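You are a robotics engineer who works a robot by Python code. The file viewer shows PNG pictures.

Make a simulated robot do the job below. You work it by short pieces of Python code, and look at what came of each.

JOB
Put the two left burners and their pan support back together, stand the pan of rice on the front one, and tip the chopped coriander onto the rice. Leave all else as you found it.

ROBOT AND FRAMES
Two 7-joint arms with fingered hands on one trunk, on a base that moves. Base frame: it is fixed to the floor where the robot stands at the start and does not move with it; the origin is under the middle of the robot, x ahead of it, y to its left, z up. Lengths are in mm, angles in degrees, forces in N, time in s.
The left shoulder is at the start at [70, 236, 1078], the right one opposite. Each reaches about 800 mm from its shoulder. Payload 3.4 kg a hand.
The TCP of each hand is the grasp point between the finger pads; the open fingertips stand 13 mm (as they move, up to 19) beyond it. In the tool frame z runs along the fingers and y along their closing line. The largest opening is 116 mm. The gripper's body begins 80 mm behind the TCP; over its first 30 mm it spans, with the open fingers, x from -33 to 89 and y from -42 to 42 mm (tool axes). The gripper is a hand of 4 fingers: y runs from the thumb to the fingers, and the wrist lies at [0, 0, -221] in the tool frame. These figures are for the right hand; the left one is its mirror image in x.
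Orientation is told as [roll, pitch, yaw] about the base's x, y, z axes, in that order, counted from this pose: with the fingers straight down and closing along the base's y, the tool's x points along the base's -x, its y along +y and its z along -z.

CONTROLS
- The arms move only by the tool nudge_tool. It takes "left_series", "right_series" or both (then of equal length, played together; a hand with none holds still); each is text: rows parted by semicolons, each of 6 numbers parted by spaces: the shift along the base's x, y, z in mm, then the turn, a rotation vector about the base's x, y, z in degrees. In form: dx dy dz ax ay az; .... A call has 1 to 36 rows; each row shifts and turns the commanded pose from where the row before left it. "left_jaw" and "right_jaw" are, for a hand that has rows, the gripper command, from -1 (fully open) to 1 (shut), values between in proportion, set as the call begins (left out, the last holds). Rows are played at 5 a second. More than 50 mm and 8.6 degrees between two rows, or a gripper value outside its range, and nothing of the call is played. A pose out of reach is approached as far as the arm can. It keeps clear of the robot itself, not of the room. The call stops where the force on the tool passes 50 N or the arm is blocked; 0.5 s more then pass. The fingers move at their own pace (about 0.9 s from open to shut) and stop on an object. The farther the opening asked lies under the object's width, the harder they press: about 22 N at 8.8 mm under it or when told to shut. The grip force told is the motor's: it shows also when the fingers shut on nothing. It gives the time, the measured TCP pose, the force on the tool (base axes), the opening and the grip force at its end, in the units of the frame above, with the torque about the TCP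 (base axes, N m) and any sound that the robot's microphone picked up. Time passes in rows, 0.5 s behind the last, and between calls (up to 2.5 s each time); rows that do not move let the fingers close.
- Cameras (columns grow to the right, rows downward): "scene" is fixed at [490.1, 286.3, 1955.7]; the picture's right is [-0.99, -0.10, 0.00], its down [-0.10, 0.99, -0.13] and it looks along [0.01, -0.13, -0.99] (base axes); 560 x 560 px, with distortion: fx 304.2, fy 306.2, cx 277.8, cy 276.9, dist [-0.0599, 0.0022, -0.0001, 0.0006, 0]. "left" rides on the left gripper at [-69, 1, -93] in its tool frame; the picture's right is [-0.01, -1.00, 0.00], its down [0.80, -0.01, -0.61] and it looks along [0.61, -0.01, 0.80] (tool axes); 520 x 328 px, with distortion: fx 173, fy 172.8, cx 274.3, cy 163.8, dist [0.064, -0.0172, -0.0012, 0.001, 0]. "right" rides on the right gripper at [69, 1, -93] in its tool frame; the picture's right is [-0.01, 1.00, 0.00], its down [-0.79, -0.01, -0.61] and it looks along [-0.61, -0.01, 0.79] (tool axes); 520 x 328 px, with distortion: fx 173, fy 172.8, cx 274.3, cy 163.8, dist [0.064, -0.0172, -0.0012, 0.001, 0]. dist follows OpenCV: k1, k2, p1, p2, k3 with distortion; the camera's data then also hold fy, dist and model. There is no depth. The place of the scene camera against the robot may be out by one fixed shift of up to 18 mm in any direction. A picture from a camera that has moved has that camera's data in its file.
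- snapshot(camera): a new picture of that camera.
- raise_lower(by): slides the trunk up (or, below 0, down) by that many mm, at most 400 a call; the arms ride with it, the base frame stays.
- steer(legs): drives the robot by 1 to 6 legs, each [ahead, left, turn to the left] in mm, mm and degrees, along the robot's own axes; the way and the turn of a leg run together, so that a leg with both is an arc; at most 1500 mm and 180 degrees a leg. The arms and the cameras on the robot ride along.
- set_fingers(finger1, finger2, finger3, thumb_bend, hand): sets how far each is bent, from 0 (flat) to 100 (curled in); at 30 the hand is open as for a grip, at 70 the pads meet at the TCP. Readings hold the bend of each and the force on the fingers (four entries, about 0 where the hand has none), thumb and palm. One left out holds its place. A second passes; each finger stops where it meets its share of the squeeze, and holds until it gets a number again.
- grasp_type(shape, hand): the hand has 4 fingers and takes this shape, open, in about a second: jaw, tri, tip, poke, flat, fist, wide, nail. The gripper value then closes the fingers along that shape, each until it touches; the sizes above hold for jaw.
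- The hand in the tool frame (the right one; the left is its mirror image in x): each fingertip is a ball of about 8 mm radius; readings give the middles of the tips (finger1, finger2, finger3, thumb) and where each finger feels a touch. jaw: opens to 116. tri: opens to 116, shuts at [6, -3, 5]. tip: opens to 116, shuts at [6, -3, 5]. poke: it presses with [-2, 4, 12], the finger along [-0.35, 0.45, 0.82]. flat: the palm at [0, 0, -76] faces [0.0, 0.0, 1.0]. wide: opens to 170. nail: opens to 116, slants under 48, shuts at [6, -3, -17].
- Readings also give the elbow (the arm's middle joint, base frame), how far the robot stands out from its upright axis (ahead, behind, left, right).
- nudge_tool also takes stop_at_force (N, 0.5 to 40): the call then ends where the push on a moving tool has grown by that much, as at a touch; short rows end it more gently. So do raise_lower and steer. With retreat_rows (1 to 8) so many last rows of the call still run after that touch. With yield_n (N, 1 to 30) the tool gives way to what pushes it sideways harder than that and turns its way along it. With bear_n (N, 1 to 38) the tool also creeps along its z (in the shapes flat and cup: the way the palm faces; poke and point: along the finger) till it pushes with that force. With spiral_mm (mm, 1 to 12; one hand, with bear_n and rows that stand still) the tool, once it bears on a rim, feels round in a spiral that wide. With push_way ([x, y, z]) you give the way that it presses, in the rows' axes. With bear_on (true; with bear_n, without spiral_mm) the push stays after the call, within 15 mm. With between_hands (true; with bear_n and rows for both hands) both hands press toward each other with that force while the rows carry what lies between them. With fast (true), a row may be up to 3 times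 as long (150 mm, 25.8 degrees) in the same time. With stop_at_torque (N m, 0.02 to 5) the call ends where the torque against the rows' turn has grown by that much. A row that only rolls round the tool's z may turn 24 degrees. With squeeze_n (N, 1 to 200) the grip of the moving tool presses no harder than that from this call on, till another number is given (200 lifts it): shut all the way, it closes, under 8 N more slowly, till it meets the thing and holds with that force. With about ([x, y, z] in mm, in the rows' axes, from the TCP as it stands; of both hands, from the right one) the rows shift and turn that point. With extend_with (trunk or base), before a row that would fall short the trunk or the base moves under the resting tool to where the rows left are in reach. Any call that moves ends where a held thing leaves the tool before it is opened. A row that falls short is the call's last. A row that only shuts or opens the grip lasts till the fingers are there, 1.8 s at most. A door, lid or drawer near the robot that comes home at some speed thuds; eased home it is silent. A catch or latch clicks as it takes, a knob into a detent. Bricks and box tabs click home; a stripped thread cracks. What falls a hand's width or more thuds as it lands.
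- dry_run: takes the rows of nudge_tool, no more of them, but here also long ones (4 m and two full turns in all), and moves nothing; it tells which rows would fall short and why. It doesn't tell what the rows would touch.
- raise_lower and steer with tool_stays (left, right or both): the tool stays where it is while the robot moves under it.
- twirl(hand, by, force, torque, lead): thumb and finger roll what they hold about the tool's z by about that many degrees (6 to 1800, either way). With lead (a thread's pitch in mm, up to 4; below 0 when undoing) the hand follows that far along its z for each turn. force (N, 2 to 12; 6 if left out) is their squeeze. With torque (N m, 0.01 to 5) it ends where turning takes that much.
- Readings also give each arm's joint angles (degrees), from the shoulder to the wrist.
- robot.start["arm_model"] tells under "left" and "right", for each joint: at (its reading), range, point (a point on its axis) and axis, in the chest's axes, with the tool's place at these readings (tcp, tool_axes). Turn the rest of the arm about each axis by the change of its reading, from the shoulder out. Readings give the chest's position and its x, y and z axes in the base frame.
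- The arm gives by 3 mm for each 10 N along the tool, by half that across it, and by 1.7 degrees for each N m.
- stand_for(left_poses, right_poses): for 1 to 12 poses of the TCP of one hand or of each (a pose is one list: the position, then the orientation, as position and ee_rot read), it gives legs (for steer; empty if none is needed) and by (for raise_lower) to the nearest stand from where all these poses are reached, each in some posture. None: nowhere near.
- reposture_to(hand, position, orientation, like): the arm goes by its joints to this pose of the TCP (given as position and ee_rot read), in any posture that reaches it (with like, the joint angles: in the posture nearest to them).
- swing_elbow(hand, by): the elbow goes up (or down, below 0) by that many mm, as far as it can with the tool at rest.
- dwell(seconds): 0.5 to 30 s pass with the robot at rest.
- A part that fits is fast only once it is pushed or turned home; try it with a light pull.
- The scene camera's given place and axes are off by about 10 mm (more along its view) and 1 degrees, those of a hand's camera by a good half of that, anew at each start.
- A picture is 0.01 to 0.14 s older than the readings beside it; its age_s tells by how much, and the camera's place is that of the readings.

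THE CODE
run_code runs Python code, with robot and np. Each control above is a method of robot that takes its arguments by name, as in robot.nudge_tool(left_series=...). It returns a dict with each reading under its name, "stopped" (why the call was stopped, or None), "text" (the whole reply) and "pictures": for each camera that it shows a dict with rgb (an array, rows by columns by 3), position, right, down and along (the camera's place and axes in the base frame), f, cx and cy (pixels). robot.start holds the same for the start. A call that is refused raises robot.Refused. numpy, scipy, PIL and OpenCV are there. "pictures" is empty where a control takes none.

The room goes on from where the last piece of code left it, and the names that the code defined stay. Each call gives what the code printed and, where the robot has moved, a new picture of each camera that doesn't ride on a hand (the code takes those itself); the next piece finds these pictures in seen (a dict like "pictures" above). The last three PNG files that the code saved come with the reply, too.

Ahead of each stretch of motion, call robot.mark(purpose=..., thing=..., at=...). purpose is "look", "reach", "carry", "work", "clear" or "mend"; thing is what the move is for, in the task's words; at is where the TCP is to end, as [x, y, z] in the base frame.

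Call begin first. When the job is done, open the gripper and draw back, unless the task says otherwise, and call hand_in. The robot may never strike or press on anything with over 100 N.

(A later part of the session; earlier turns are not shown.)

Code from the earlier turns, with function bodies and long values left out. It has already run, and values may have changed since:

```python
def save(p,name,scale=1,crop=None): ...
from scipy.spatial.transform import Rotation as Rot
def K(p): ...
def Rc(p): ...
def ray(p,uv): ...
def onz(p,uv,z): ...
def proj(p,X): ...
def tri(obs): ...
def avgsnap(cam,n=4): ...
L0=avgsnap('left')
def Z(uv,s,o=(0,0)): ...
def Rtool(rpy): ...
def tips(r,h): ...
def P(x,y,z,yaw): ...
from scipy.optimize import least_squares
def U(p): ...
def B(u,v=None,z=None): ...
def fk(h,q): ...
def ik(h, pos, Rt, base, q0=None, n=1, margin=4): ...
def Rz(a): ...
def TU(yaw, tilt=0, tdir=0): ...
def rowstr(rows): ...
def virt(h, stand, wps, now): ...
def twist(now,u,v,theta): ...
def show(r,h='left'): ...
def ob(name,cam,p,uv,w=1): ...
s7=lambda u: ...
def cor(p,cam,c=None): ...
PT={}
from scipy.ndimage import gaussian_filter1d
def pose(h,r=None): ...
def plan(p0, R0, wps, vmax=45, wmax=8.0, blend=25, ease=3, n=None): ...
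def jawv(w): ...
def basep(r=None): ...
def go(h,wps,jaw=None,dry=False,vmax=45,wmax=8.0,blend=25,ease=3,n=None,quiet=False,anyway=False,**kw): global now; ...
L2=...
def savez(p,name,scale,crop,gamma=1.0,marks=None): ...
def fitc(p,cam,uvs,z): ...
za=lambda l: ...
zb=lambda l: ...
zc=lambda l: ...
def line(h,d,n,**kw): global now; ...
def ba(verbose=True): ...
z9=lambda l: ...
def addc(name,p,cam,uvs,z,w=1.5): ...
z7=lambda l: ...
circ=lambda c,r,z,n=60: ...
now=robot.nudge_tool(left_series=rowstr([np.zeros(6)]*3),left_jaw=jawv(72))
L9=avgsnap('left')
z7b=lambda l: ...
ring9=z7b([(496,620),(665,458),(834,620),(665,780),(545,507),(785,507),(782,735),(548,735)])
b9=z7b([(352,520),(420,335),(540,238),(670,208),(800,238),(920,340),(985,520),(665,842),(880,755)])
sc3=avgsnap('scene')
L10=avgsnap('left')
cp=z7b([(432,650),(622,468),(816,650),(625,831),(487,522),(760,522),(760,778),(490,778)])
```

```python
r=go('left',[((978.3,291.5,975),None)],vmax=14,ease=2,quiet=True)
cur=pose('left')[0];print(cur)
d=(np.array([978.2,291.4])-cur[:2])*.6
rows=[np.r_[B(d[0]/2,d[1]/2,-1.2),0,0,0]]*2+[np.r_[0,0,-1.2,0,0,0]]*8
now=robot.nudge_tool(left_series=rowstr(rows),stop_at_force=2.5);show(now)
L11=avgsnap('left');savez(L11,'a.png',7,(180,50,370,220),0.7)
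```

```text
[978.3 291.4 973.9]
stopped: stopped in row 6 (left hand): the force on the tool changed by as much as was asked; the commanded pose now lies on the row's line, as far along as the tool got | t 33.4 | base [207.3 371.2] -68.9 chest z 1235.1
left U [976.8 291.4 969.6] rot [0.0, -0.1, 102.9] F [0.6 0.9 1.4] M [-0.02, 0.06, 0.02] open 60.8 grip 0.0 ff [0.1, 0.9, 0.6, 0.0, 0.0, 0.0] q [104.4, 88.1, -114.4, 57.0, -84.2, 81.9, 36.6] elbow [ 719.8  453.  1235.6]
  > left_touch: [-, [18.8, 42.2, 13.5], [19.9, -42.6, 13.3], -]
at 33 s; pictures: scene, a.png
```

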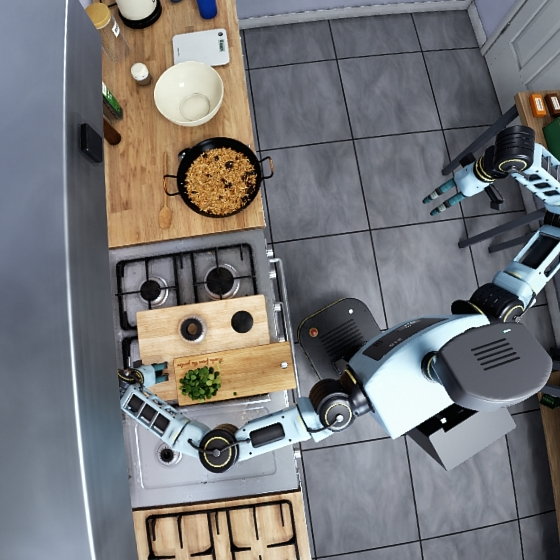

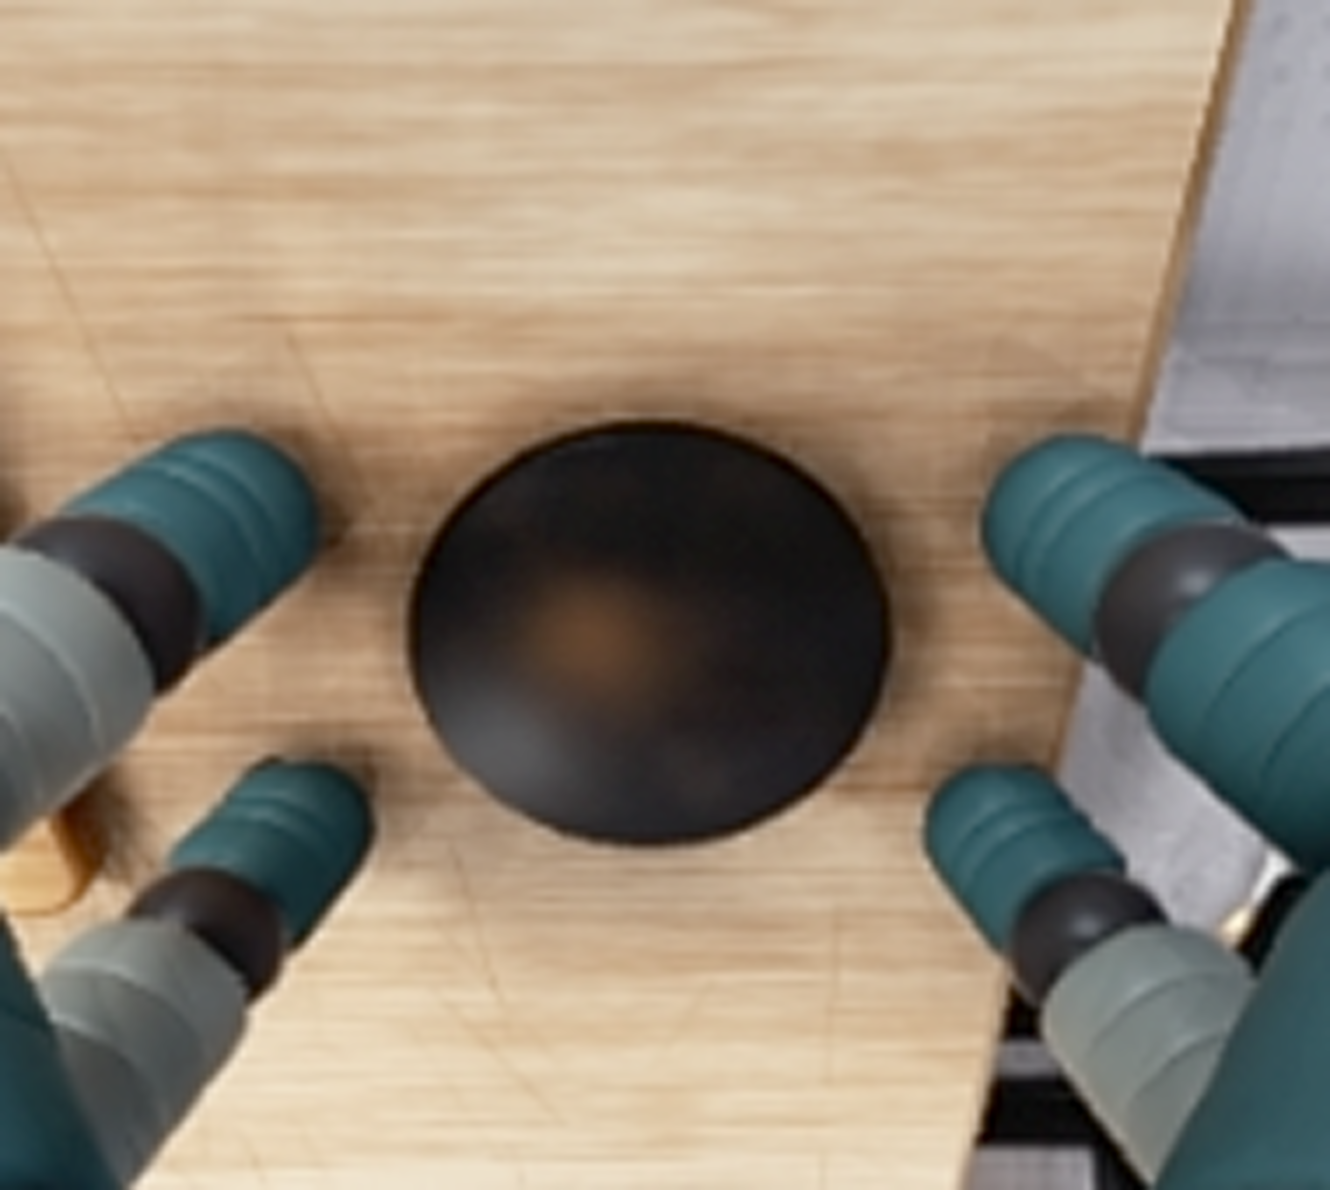

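```python
now=robot.nudge_tool(left_series=rowstr([np.zeros(6)]*6),left_jaw=1,squeeze_n=7,bear_n=2.5);show(now);print(now['left_fingertips'])
if now['left_opening']>25:
    robot.mark(purpose='carry',thing='small burner cap',at=B(983,576,924).tolist())
    r=go('left',[((977.5,291.5,995),None)],vmax=8,ease=1)
L12=avgsnap('left');savez(L12,'a.png',7,(180,50,370,220),0.7)
```

```text
stopped: None | t 36.1 | base [207.3 371.2] -68.9 chest z 1235.1
left U [977.2 291.2 970. ] rot [0.1, -0.1, 103.3] F [-0.4 -0.   2.5] M [-0.03, 0.01, 0.01] open 34.7 grip 7.0 ff [6.3, 5.9, 6.2, 0.1, 6.0, 0.0] q [104.3, 87.9, -114.3, 56.7, -84.0, 82.0, 36.8] elbow [ 718.2  452.9 1233.3]
  > left_mean force: [0.22, -0.7, 1.96]
  > left_touch: [[-15.1, 20.3, 5.1], [15.0, 19.4, 5.0], [16.1, -19.4, 5.3], [-16.9, -20.4, 4.7]]
  > right_mean force: [-0.21, 0.22, -0.28]
[[-18.6, 25.2, 4.5], [18.9, 24.0, 3.8], [19.0, -24.2, 4.7], [-19.5, -23.9, 3.8]]
stopped: None | t 37.7 | base [207.3 371.2] -68.9 chest z 1235.0
left U [979.7 291.7 994.3] rot [0.2, -0.1, 103.3] F [ 0.1  0.5 -0.7] M [0.03, -0.02, -0.01] open 30.0 grip 7.5 ff [5.7, 5.1, 7.4, 0.0, 7.4, 0.0] q [106.6, 88.6, -111.2, 57.2, -87.1, 86.5, 37.0] elbow [ 717.4  449.2 1232.5]
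  > left_touch: [[-14.8, 16.5, 5.0], [15.5, 14.6, 5.2], [14.7, -22.7, 13.4], [-14.5, -24.1, 12.6]]
at 38 s; pictures: scene, a.png
```

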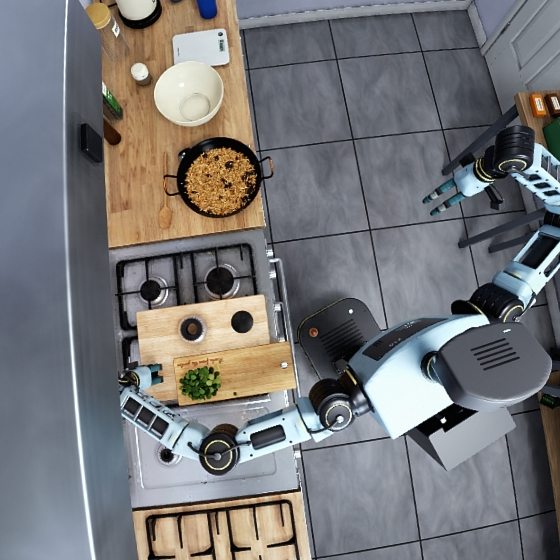

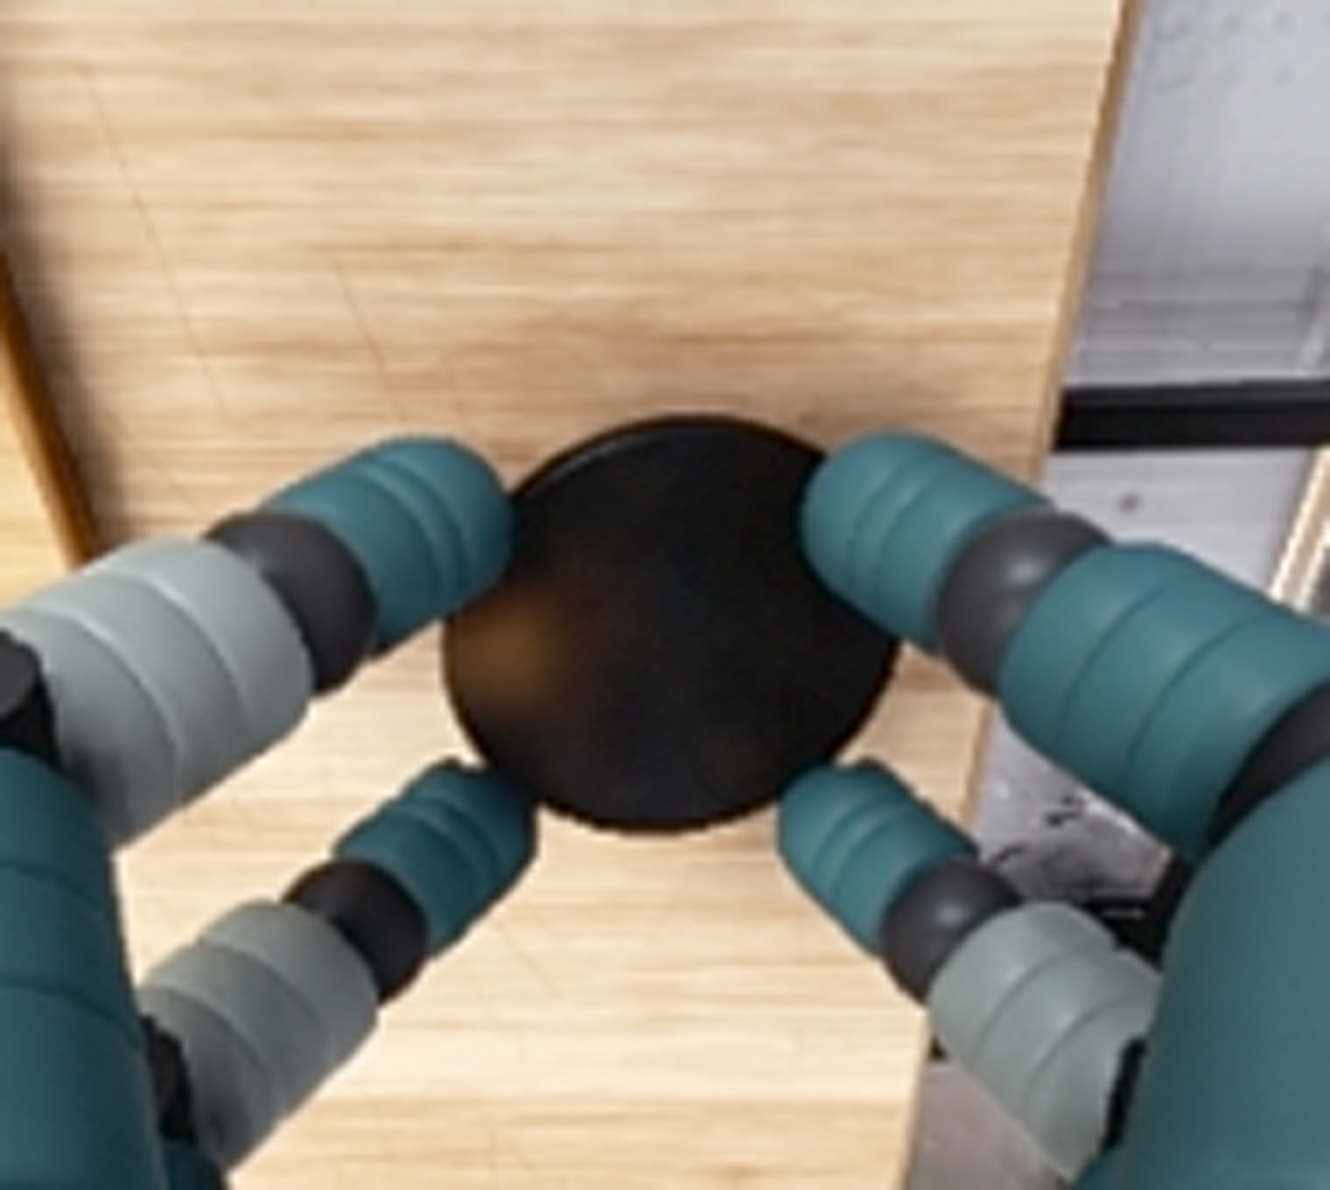

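```python
now=robot.dwell(seconds=1.5);show(now);print(now['left_fingertips'],now['left_bend'])
L13=avgsnap('left');savez(L13,'a.png',12,(220,95,330,185),0.6)
print(np.abs(L13['rgb'].astype(float)-L12['rgb'])[100:175,235:315].mean())
```

```text
stopped: None | t 39.2 | base [207.3 371.2] -68.9 chest z 1235.0
left U [979.8 291.6 994.2] rot [0.2, -0.1, 103.3] F [-0.3 -0.7 -1.2] M [-0.0, -0.02, -0.02] open 30.0 grip 6.9 ff [5.7, 5.0, 7.4, 0.0, 7.4, 0.0] q [106.6, 88.5, -111.2, 57.1, -87.1, 86.5, 37.0] elbow [ 717.4  449.2 1232.5]
  > left_mean force: [0.12, 0.26, -0.34]
  > left_touch: [[-15.2, 15.9, 5.0], [14.6, 15.0, 4.8], [14.7, -23.5, 12.8], [-15.2, -24.3, 13.4]]
  > right_mean force: [-0.06, -0.09, 0.1]
[[-18.9, 20.9, 3.5], [18.9, 20.1, 4.0], [18.3, -22.4, 3.7], [-19.0, -21.9, 3.7]] [62.0, 62.0, 60.0, 59.0]
1.8419444444444444
at 39 s; pictures: scene, a.png
```

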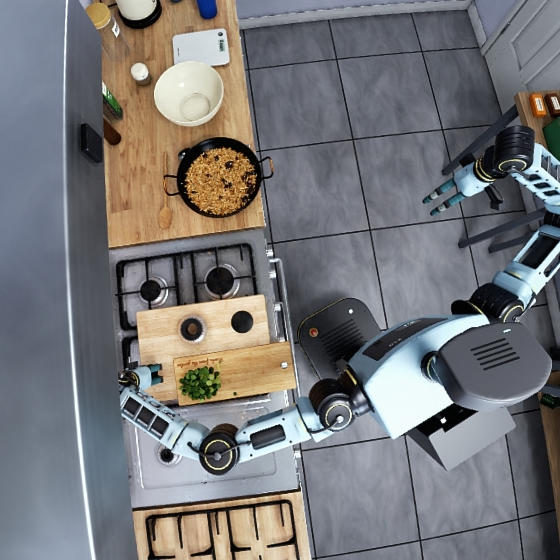

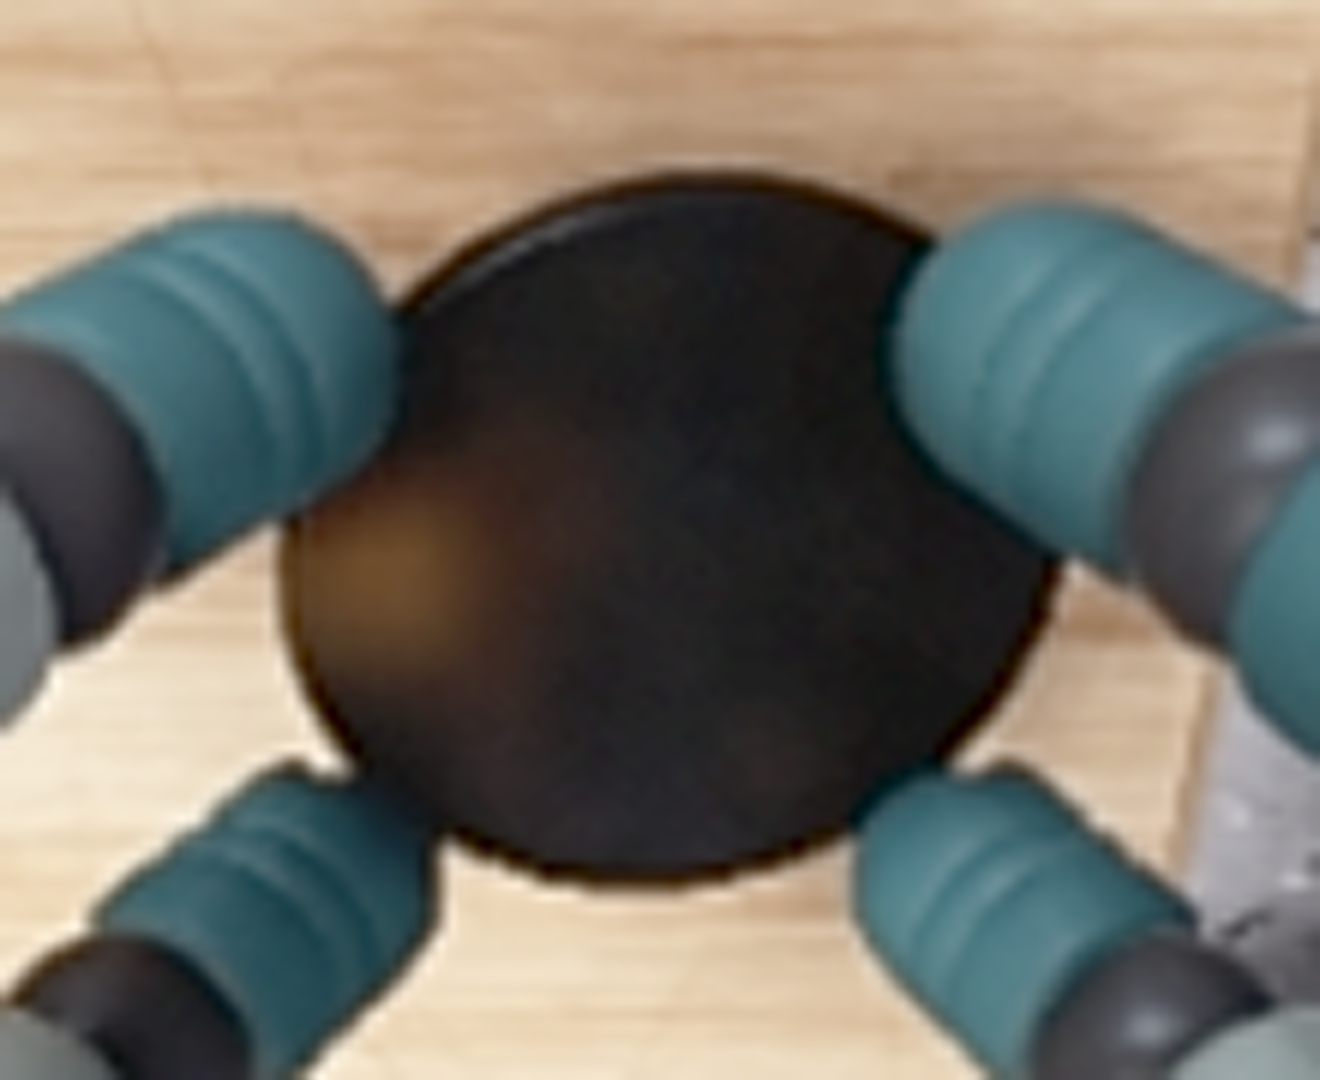

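```python
def fit3(p,cam,uvs,r,c0,n0=(0,0,1.)):
    # circle of known radius from its outline; returns centre (counter frame), normal
    q=cor(p,cam);o=U(q['position']);D=np.array([U(ray(q,u)) for u in uvs])
    def f(x):
        n=np.array([x[3],x[4],1]);n/=np.linalg.norm(n);t=((x[:3]-o)@n)/(D@n);return np.linalg.norm(o+D*t[:,None]-x[:3],axis=1)-r
    s=least_squares(f,np.r_[c0,n0[0]/n0[2],n0[1]/n0[2]]);n=np.array([s.x[3],s.x[4],1]);return s.x[:3],n/np.linalg.norm(n),np.std(s.fun)
e=[Z(u,12,(220,95)) for u in [(400,318),(520,222),(620,182),(720,170),(830,188),(930,238),(1063,570),(1030,675),(950,765),(850,830),(750,872),(650,888),(550,877),(450,832),(350,755),(295,660),(277,560)]]
p,R=pose('left');c,n,sd=fit3(L13,'l',e,25.2,p+[4,0,-9],(.2,0,1));print(c,np.round(n,3).tolist(),sd,'tool',R.T@B(c-p),np.degrees(np.arccos(n[2])))
Rcap=TU(65)@Rot.from_euler('x',11.8,degrees=True).as_matrix(); off=U(Rcap@np.array([0,-4.15,9.0]));print(off)
tg=np.array([983.3,576.3,934])-off
r=go('left',[((979,296,1015),None),((980,520,1000),Rcap),(tg+[0,0,28],None),(tg,None)],vmax=24,ease=4,blend=18)
L14=avgsnap('left');savez(L14,'a.png',7,(180,50,370,220),0.7)
```

```text
[980.8 289.9 980.9] [0.161, 0.01, 0.987] 0.27649796096648677 tool [ 1.8 -1.1 13.3] 9.273397732504328
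[ 5.3 -2.5 -8. ]
stopped: None | t 43.3 | base [207.3 371.2] -68.9 chest z 1233.4
left U [975.2 578.7 942.3] rot [-11.7, -0.1, 78.2] F [ 0.6  0.7 -1.3] M [-0.02, 0.0, -0.05] open 30.1 grip 7.0 ff [5.8, 5.3, 6.5, 0.0, 6.7, 0.0] q [114.0, 126.0, -102.2, 59.1, -101.5, 78.4, -22.2] elbow [ 629.1  588.8 1172.3]
  > left_touch: [[-14.6, 16.0, 4.9], [14.6, 14.7, 5.3], [14.3, -23.8, 13.2], [-15.3, -24.2, 13.2]]
at 43 s; pictures: scene, a.png
```

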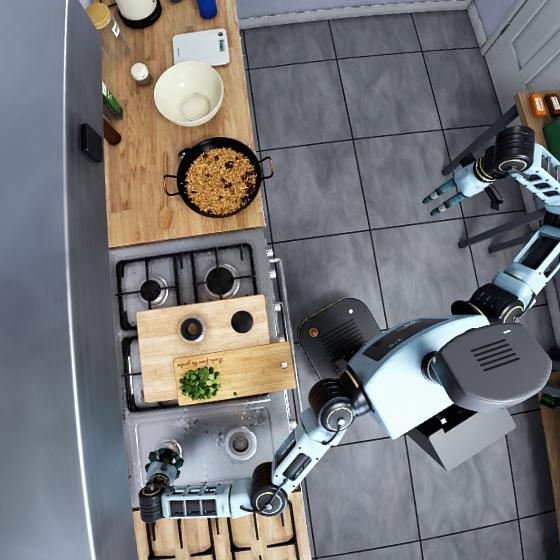

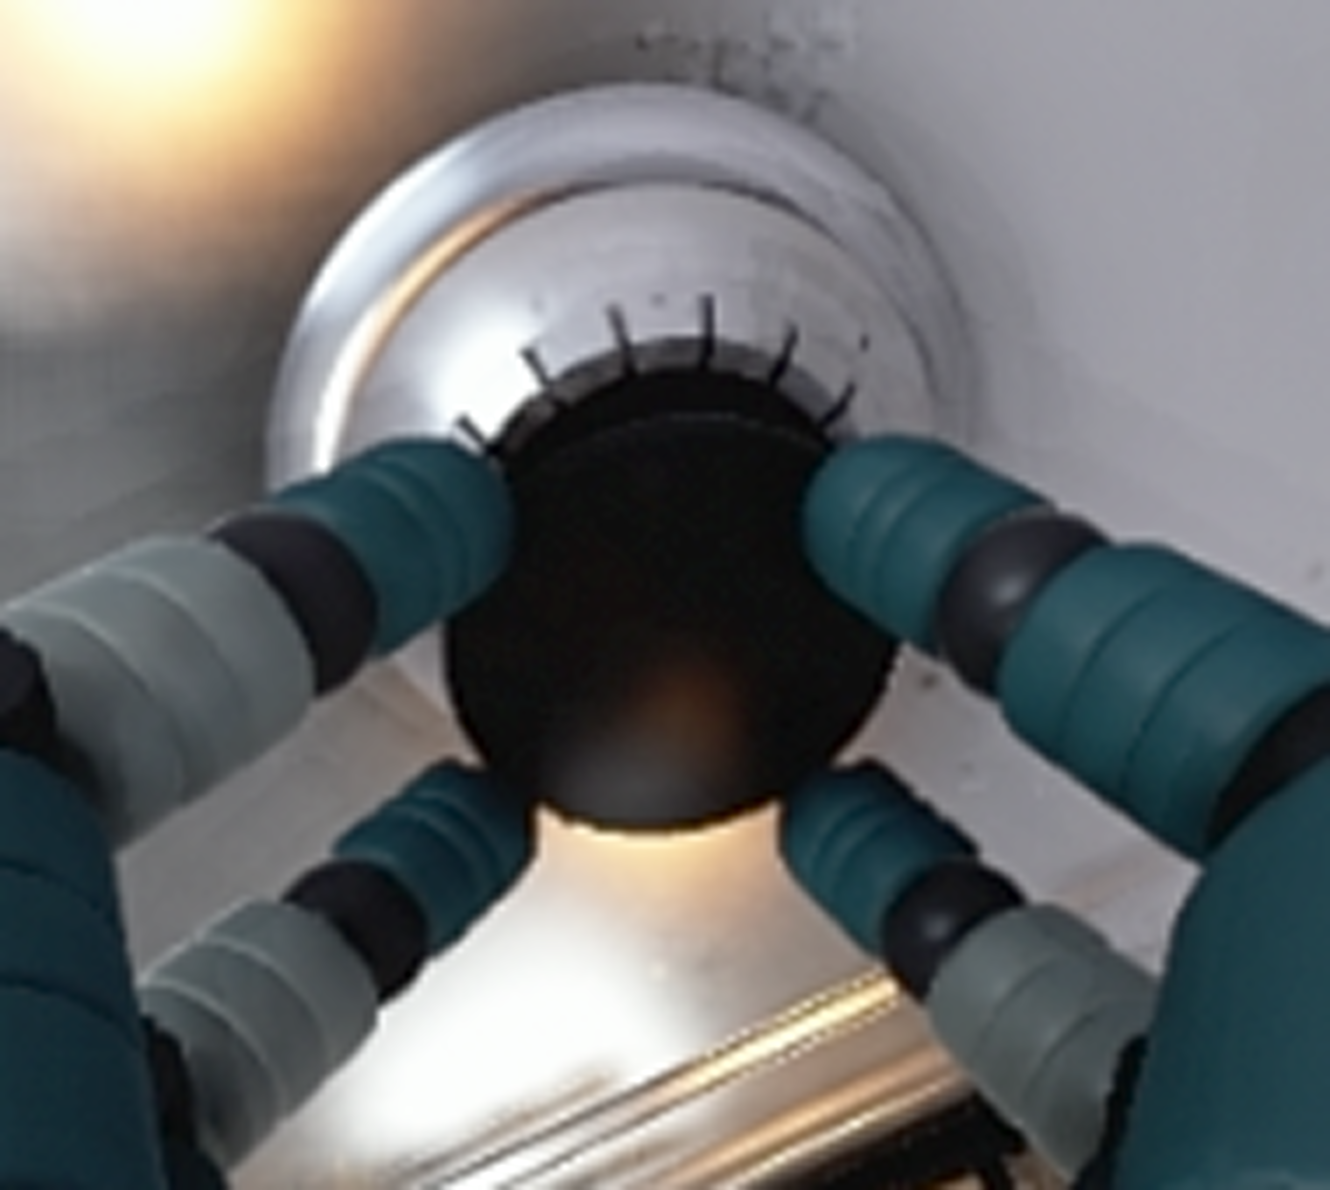

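```python
for z in (929,931,933,935): print(z,'cap',fitc(L14,'l',e,z))
sk14=z7([(338,450),(385,335),(470,245),(560,198),(660,180),(760,198),(850,260),(915,345),(935,420)])
b14=z7([(264,470),(300,305),(380,190),(500,112),(645,82),(780,108),(890,195),(960,320)])
rg14=z7([(497,458),(560,402),(630,373),(705,366),(775,385),(828,425)])
for z in (900,903,906): print(z,'skirt',fitc(L14,'l',sk14,z))
for z in (892,895): print(z,'boss',fitc(L14,'l',b14,z))
for z in (912,915,918): print(z,'ring',fitc(L14,'l',rg14,z))
print(pose('left')[0]+off)
```

```text
929 cap [979.6 573.6  26.2   0.4]
931 cap [979.7 574.9  25.7   0.4]
933 cap [979.8 576.2  25.2   0.4]
935 cap [979.9 577.5  24.8   0.4]
900 skirt [981.8 574.8  38.8   0.2]
903 skirt [981.9 576.4  38.    0.2]
906 skirt [981.9 577.9  37.2   0.2]
892 boss [981.7 574.7  47.    0.2]
895 boss [981.8 576.1  46.1   0.2]
912 ring [980.8 572.1  26.2   0. ]
915 ring [980.9 573.9  25.6   0. ]
918 ring [981.  575.6  25.    0. ]
[980.6 576.2 934.3]
at 43 s; pictures: none, as the robot has not moved
```

```python
rows=[np.r_[B(1,.65,-2.5),0,0,0]]*2+[np.r_[0,0,-1.0,0,0,0]]*16
now=robot.nudge_tool(left_series=rowstr(rows),stop_at_force=1.8);show(now);print(pose('left')[0]+off)
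L15=avgsnap('left');savez(L15,'a.png',7,(180,50,370,220),0.6)
```

```text
stopped: stopped in row 11 (left hand): the force on the tool changed by as much as was asked; the commanded pose now lies on the row's line, as far along as the tool got | t 45.9 | base [207.3 371.2] -68.9 chest z 1233.3
left U [977.1 580.  930.9] rot [-11.6, -0.2, 78.3] F [-0.5  0.2 -0.3] M [-0.01, 0.03, 0.01] open 30.1 grip 7.7 ff [5.9, 5.2, 6.4, 0.1, 6.8, 0.0] q [115.0, 125.5, -104.6, 57.3, -100.9, 76.6, -23.0] elbow [ 631.4  585.5 1169.4]
  > left_touch: [[-15.2, 16.2, 4.8], [15.2, 15.1, 5.0], [13.4, -24.3, 13.2], [-14.7, -23.6, 13.1]]
[982.5 577.5 922.9]
at 46 s; pictures: scene, a.png
```

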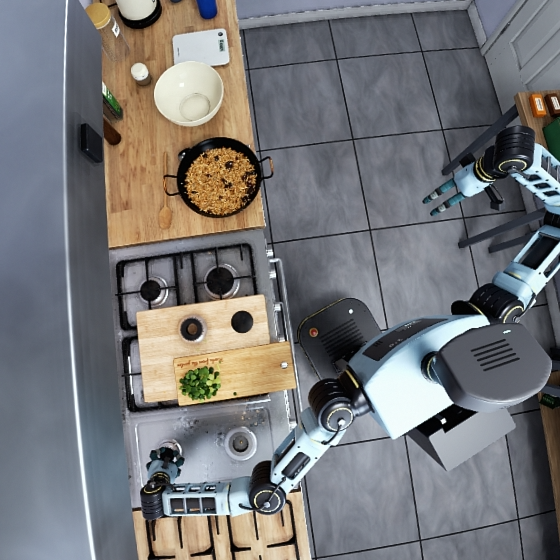

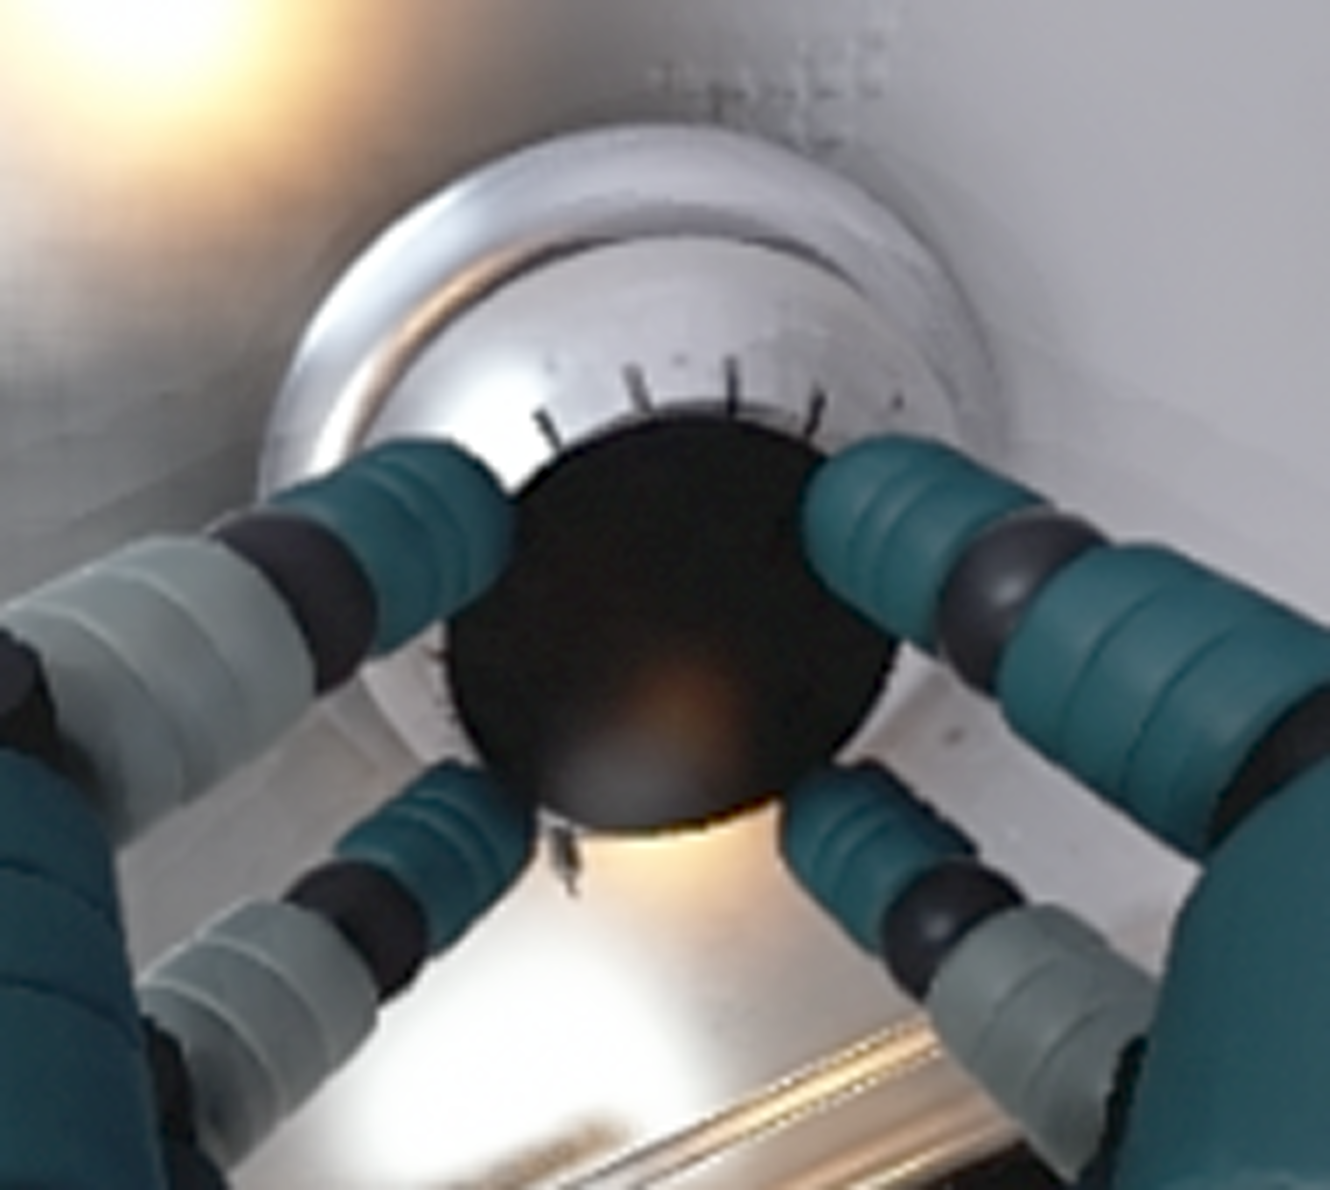

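```python
sk15=z7([(352,450),(410,352),(500,277),(590,241),(690,233),(790,252),(870,305),(930,380),(958,450)])
b15=z7([(258,495),(290,365),(370,250),(500,157),(670,120),(800,148),(915,232),(990,370)])
for z in (920,922,924): print(z,'cap',fitc(L15,'l',e,z))
for z in (903,906,909): print(z,'skirt',fitc(L15,'l',sk15,z))
for z in (895,898): print(z,'boss',fitc(L15,'l',b15,z))
```

```text
920 cap [982.  577.3  25.2   0.4]
922 cap [982.1 578.6  24.7   0.4]
924 cap [982.2 579.9  24.3   0.4]
903 skirt [982.5 576.9  37.3   0.2]
906 skirt [982.6 578.6  36.4   0.2]
909 skirt [982.7 580.3  35.6   0.2]
895 boss [982.8 576.7  45.3   0.2]
898 boss [982.9 578.3  44.3   0.2]
at 46 s; pictures: none, as the robot has not moved
```

```python
rows=[np.r_[B(.25,.2,-.8),0,0,0]]*2+[np.r_[0,0,-.8,0,0,0]]*5
now=robot.nudge_tool(left_series=rowstr(rows),stop_at_force=2.5);show(now);print(pose('left')[0]+off)
L16=avgsnap('left');savez(L16,'a.png',7,(180,50,370,220),0.6)
```

```text
stopped: stopped in row 5 (left hand): the force on the tool changed by as much as was asked; the commanded pose now lies on the row's line, as far along as the tool got | t 47.4 | base [207.3 371.2] -68.9 chest z 1233.3
left U [978.9 579.9 931.7] rot [-11.6, -0.2, 78.3] F [ 0.2 -0.1  0.3] M [0.01, 0.02, 0.04] open 30.1 grip 6.6 ff [5.9, 5.5, 6.4, 0.0, 6.7, 0.1] q [115.1, 125.1, -104.8, 56.7, -100.7, 76.4, -23.3] elbow [ 633.4  583.7 1170.7]
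  > left_touch: [[-15.1, 16.6, 5.1], [14.7, 15.1, 4.9], [14.8, -23.7, 12.7], [-15.1, -23.6, 12.8]]
[984.3 577.4 923.7]
at 47 s; pictures: scene, a.png
```

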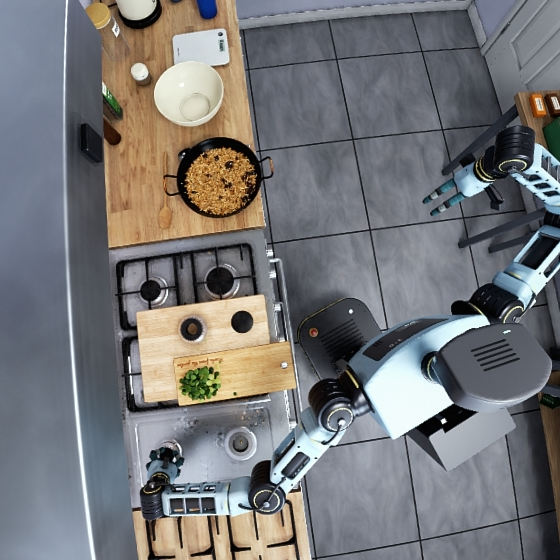

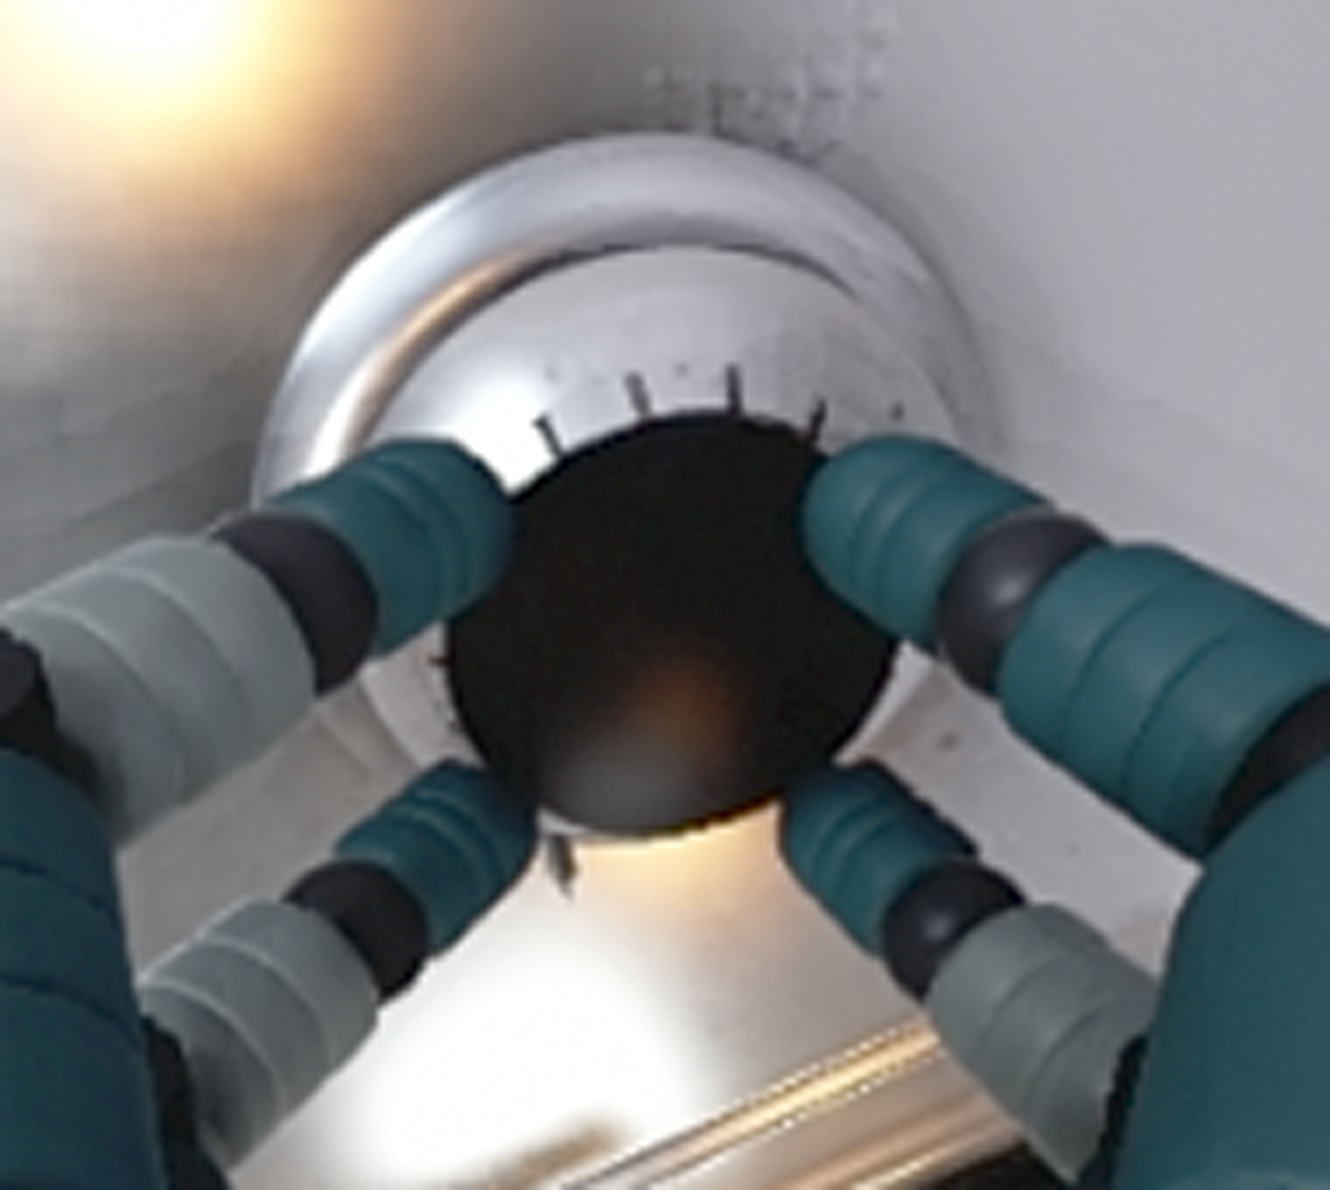

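```python
robot.mark(purpose='clear',thing='small burner cap',at=B(975,560,985).tolist())
now=robot.nudge_tool(left_series=rowstr([np.zeros(6)]*2),left_jaw=jawv(52))
r=go('left',[((977,579,975),TU(65))],vmax=18,ease=2)
L17=avgsnap('left');savez(L17,'a.png',7,(180,30,370,200),0.6)
```

```text
stopped: None | t 50.2 | base [207.3 371.2] -68.9 chest z 1233.4
left U [977.6 579.4 973.5] rot [-0.3, 0.2, 78.6] F [-0.6 -0.3  0.6] M [0.0, 0.01, 0.03] open 51.8 grip 0.1 ff [0.0, 0.1, 0.0, 0.0, 0.0, 0.1] q [108.7, 112.1, -100.5, 41.7, -99.4, 89.2, -25.8] elbow [ 672.5  548.7 1206.5]
at 50 s; pictures: scene, a.png
```

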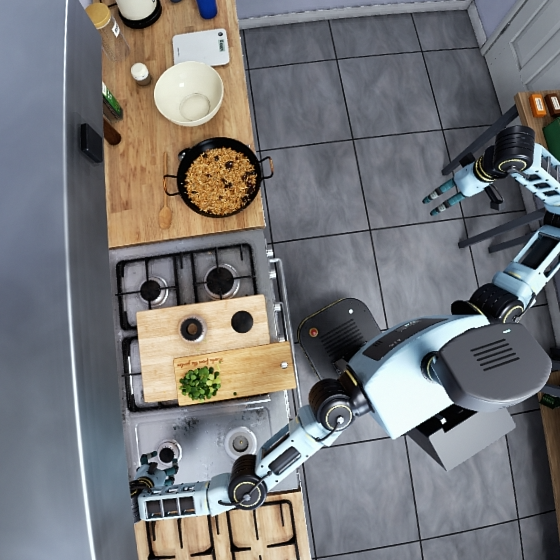

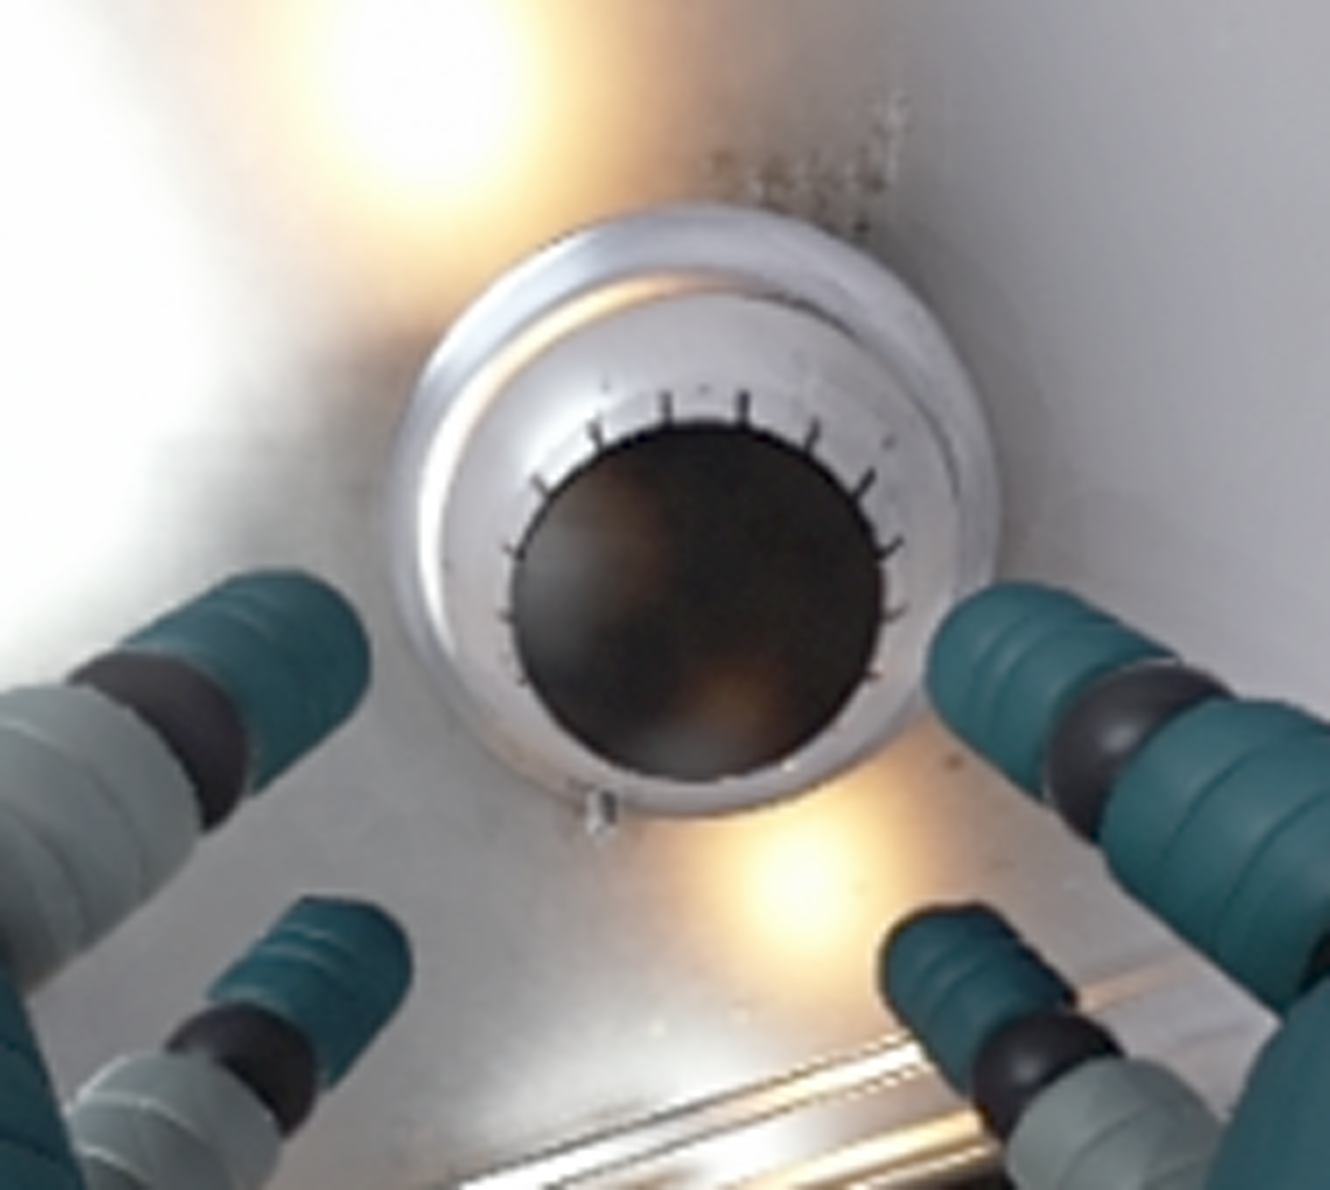

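```python
from scipy.ndimage import map_coordinates
def darkedge(p,c,r0,r1,angs=None,lo=None):
    g=p['rgb'].astype(float).mean(2);out=[]
    for a in (angs if angs is not None else np.arange(0,360,5)):
        rr=np.arange(r0,r1,.1);xs=c[0]+rr*np.cos(np.radians(a));ys=c[1]+rr*np.sin(np.radians(a))
        v=map_coordinates(g,[ys,xs],order=1);dv=gaussian_filter1d(v,4,order=1);i=np.argmax(dv);out.append((xs[i],ys[i]))
    return np.array(out)
def robust3(p,cam,E,r,c0):
    E=np.array(E)
    for it in range(4):
        c,n,sd=fit3(p,cam,E,r,c0);q=cor(p,cam);o=U(q['position']);D=np.array([U(ray(q,u)) for u in E]);t=((c-o)@n)/(D@n);res=np.linalg.norm(o+D*t[:,None]-c,axis=1)-r
        keep=np.abs(res)<max(1.5*sd,.1)
        if it<3:E=E[keep]
    return c,np.round(n,3).tolist(),round(sd,2),len(E)
print('placed',robust3(L17,'l',darkedge(L17,Z((698,600),7,(180,30)),22,31),25.2,[982,577,918]))
print('on board',robust3(L10,'l',darkedge(L10,Z((624,650),7,(180,30)),22,31),25.2,[978,291,961]))
b17=z7b([(388,520),(440,355),(560,238),(700,200),(830,232),(940,335),(1002,510),(690,818),(850,770)])
sk17=z7b([(442,540),(490,400),(590,315),(705,291),(820,325),(915,410),(958,520)])
print(fitc(L17,'l',b17,895),fitc(L17,'l',sk17,904))
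```

```text
placed (array([982.7, 578.5, 920.6]), [0.014, 0.015, 1.0], np.float64(0.07), 52)
on board (array([977.6, 291.1, 960.9]), [-0.002, 0.028, 1.0], np.float64(0.05), 43)
[982.  576.6  45.6   0.4] [982.4 576.8  37.2   0.3]
at 50 s; pictures: none, as the robot has not moved
```

```python
robot.mark(purpose='reach',thing='big burner crown',at=B(837,172,969).tolist())
r=go('left',[((950,480,1035),None),((845,200,1035),TU(90)),((837.3,172,1005),None)],vmax=42,jaw=jawv(104),blend=30)
L18=avgsnap('left');savez(L18,'a.png',5,(140,30,410,230),0.7)
```

```text
stopped: None | t 53.8 | base [207.3 371.2] -68.9 chest z 1234.1
left U [ 837.8  172.8 1005.5] rot [0.3, 0.0, 103.6] F [-0.1  0.2 -0.4] M [0.02, -0.04, 0.02] open 103.5 grip 0.0 ff [0.1, 0.1, 0.0, 0.0, 0.0, 0.1] q [102.6, 88.9, -103.9, 92.9, -89.7, 88.7, 72.8] elbow [ 719.3  456.1 1234.5]
at 54 s; pictures: scene, a.png
```

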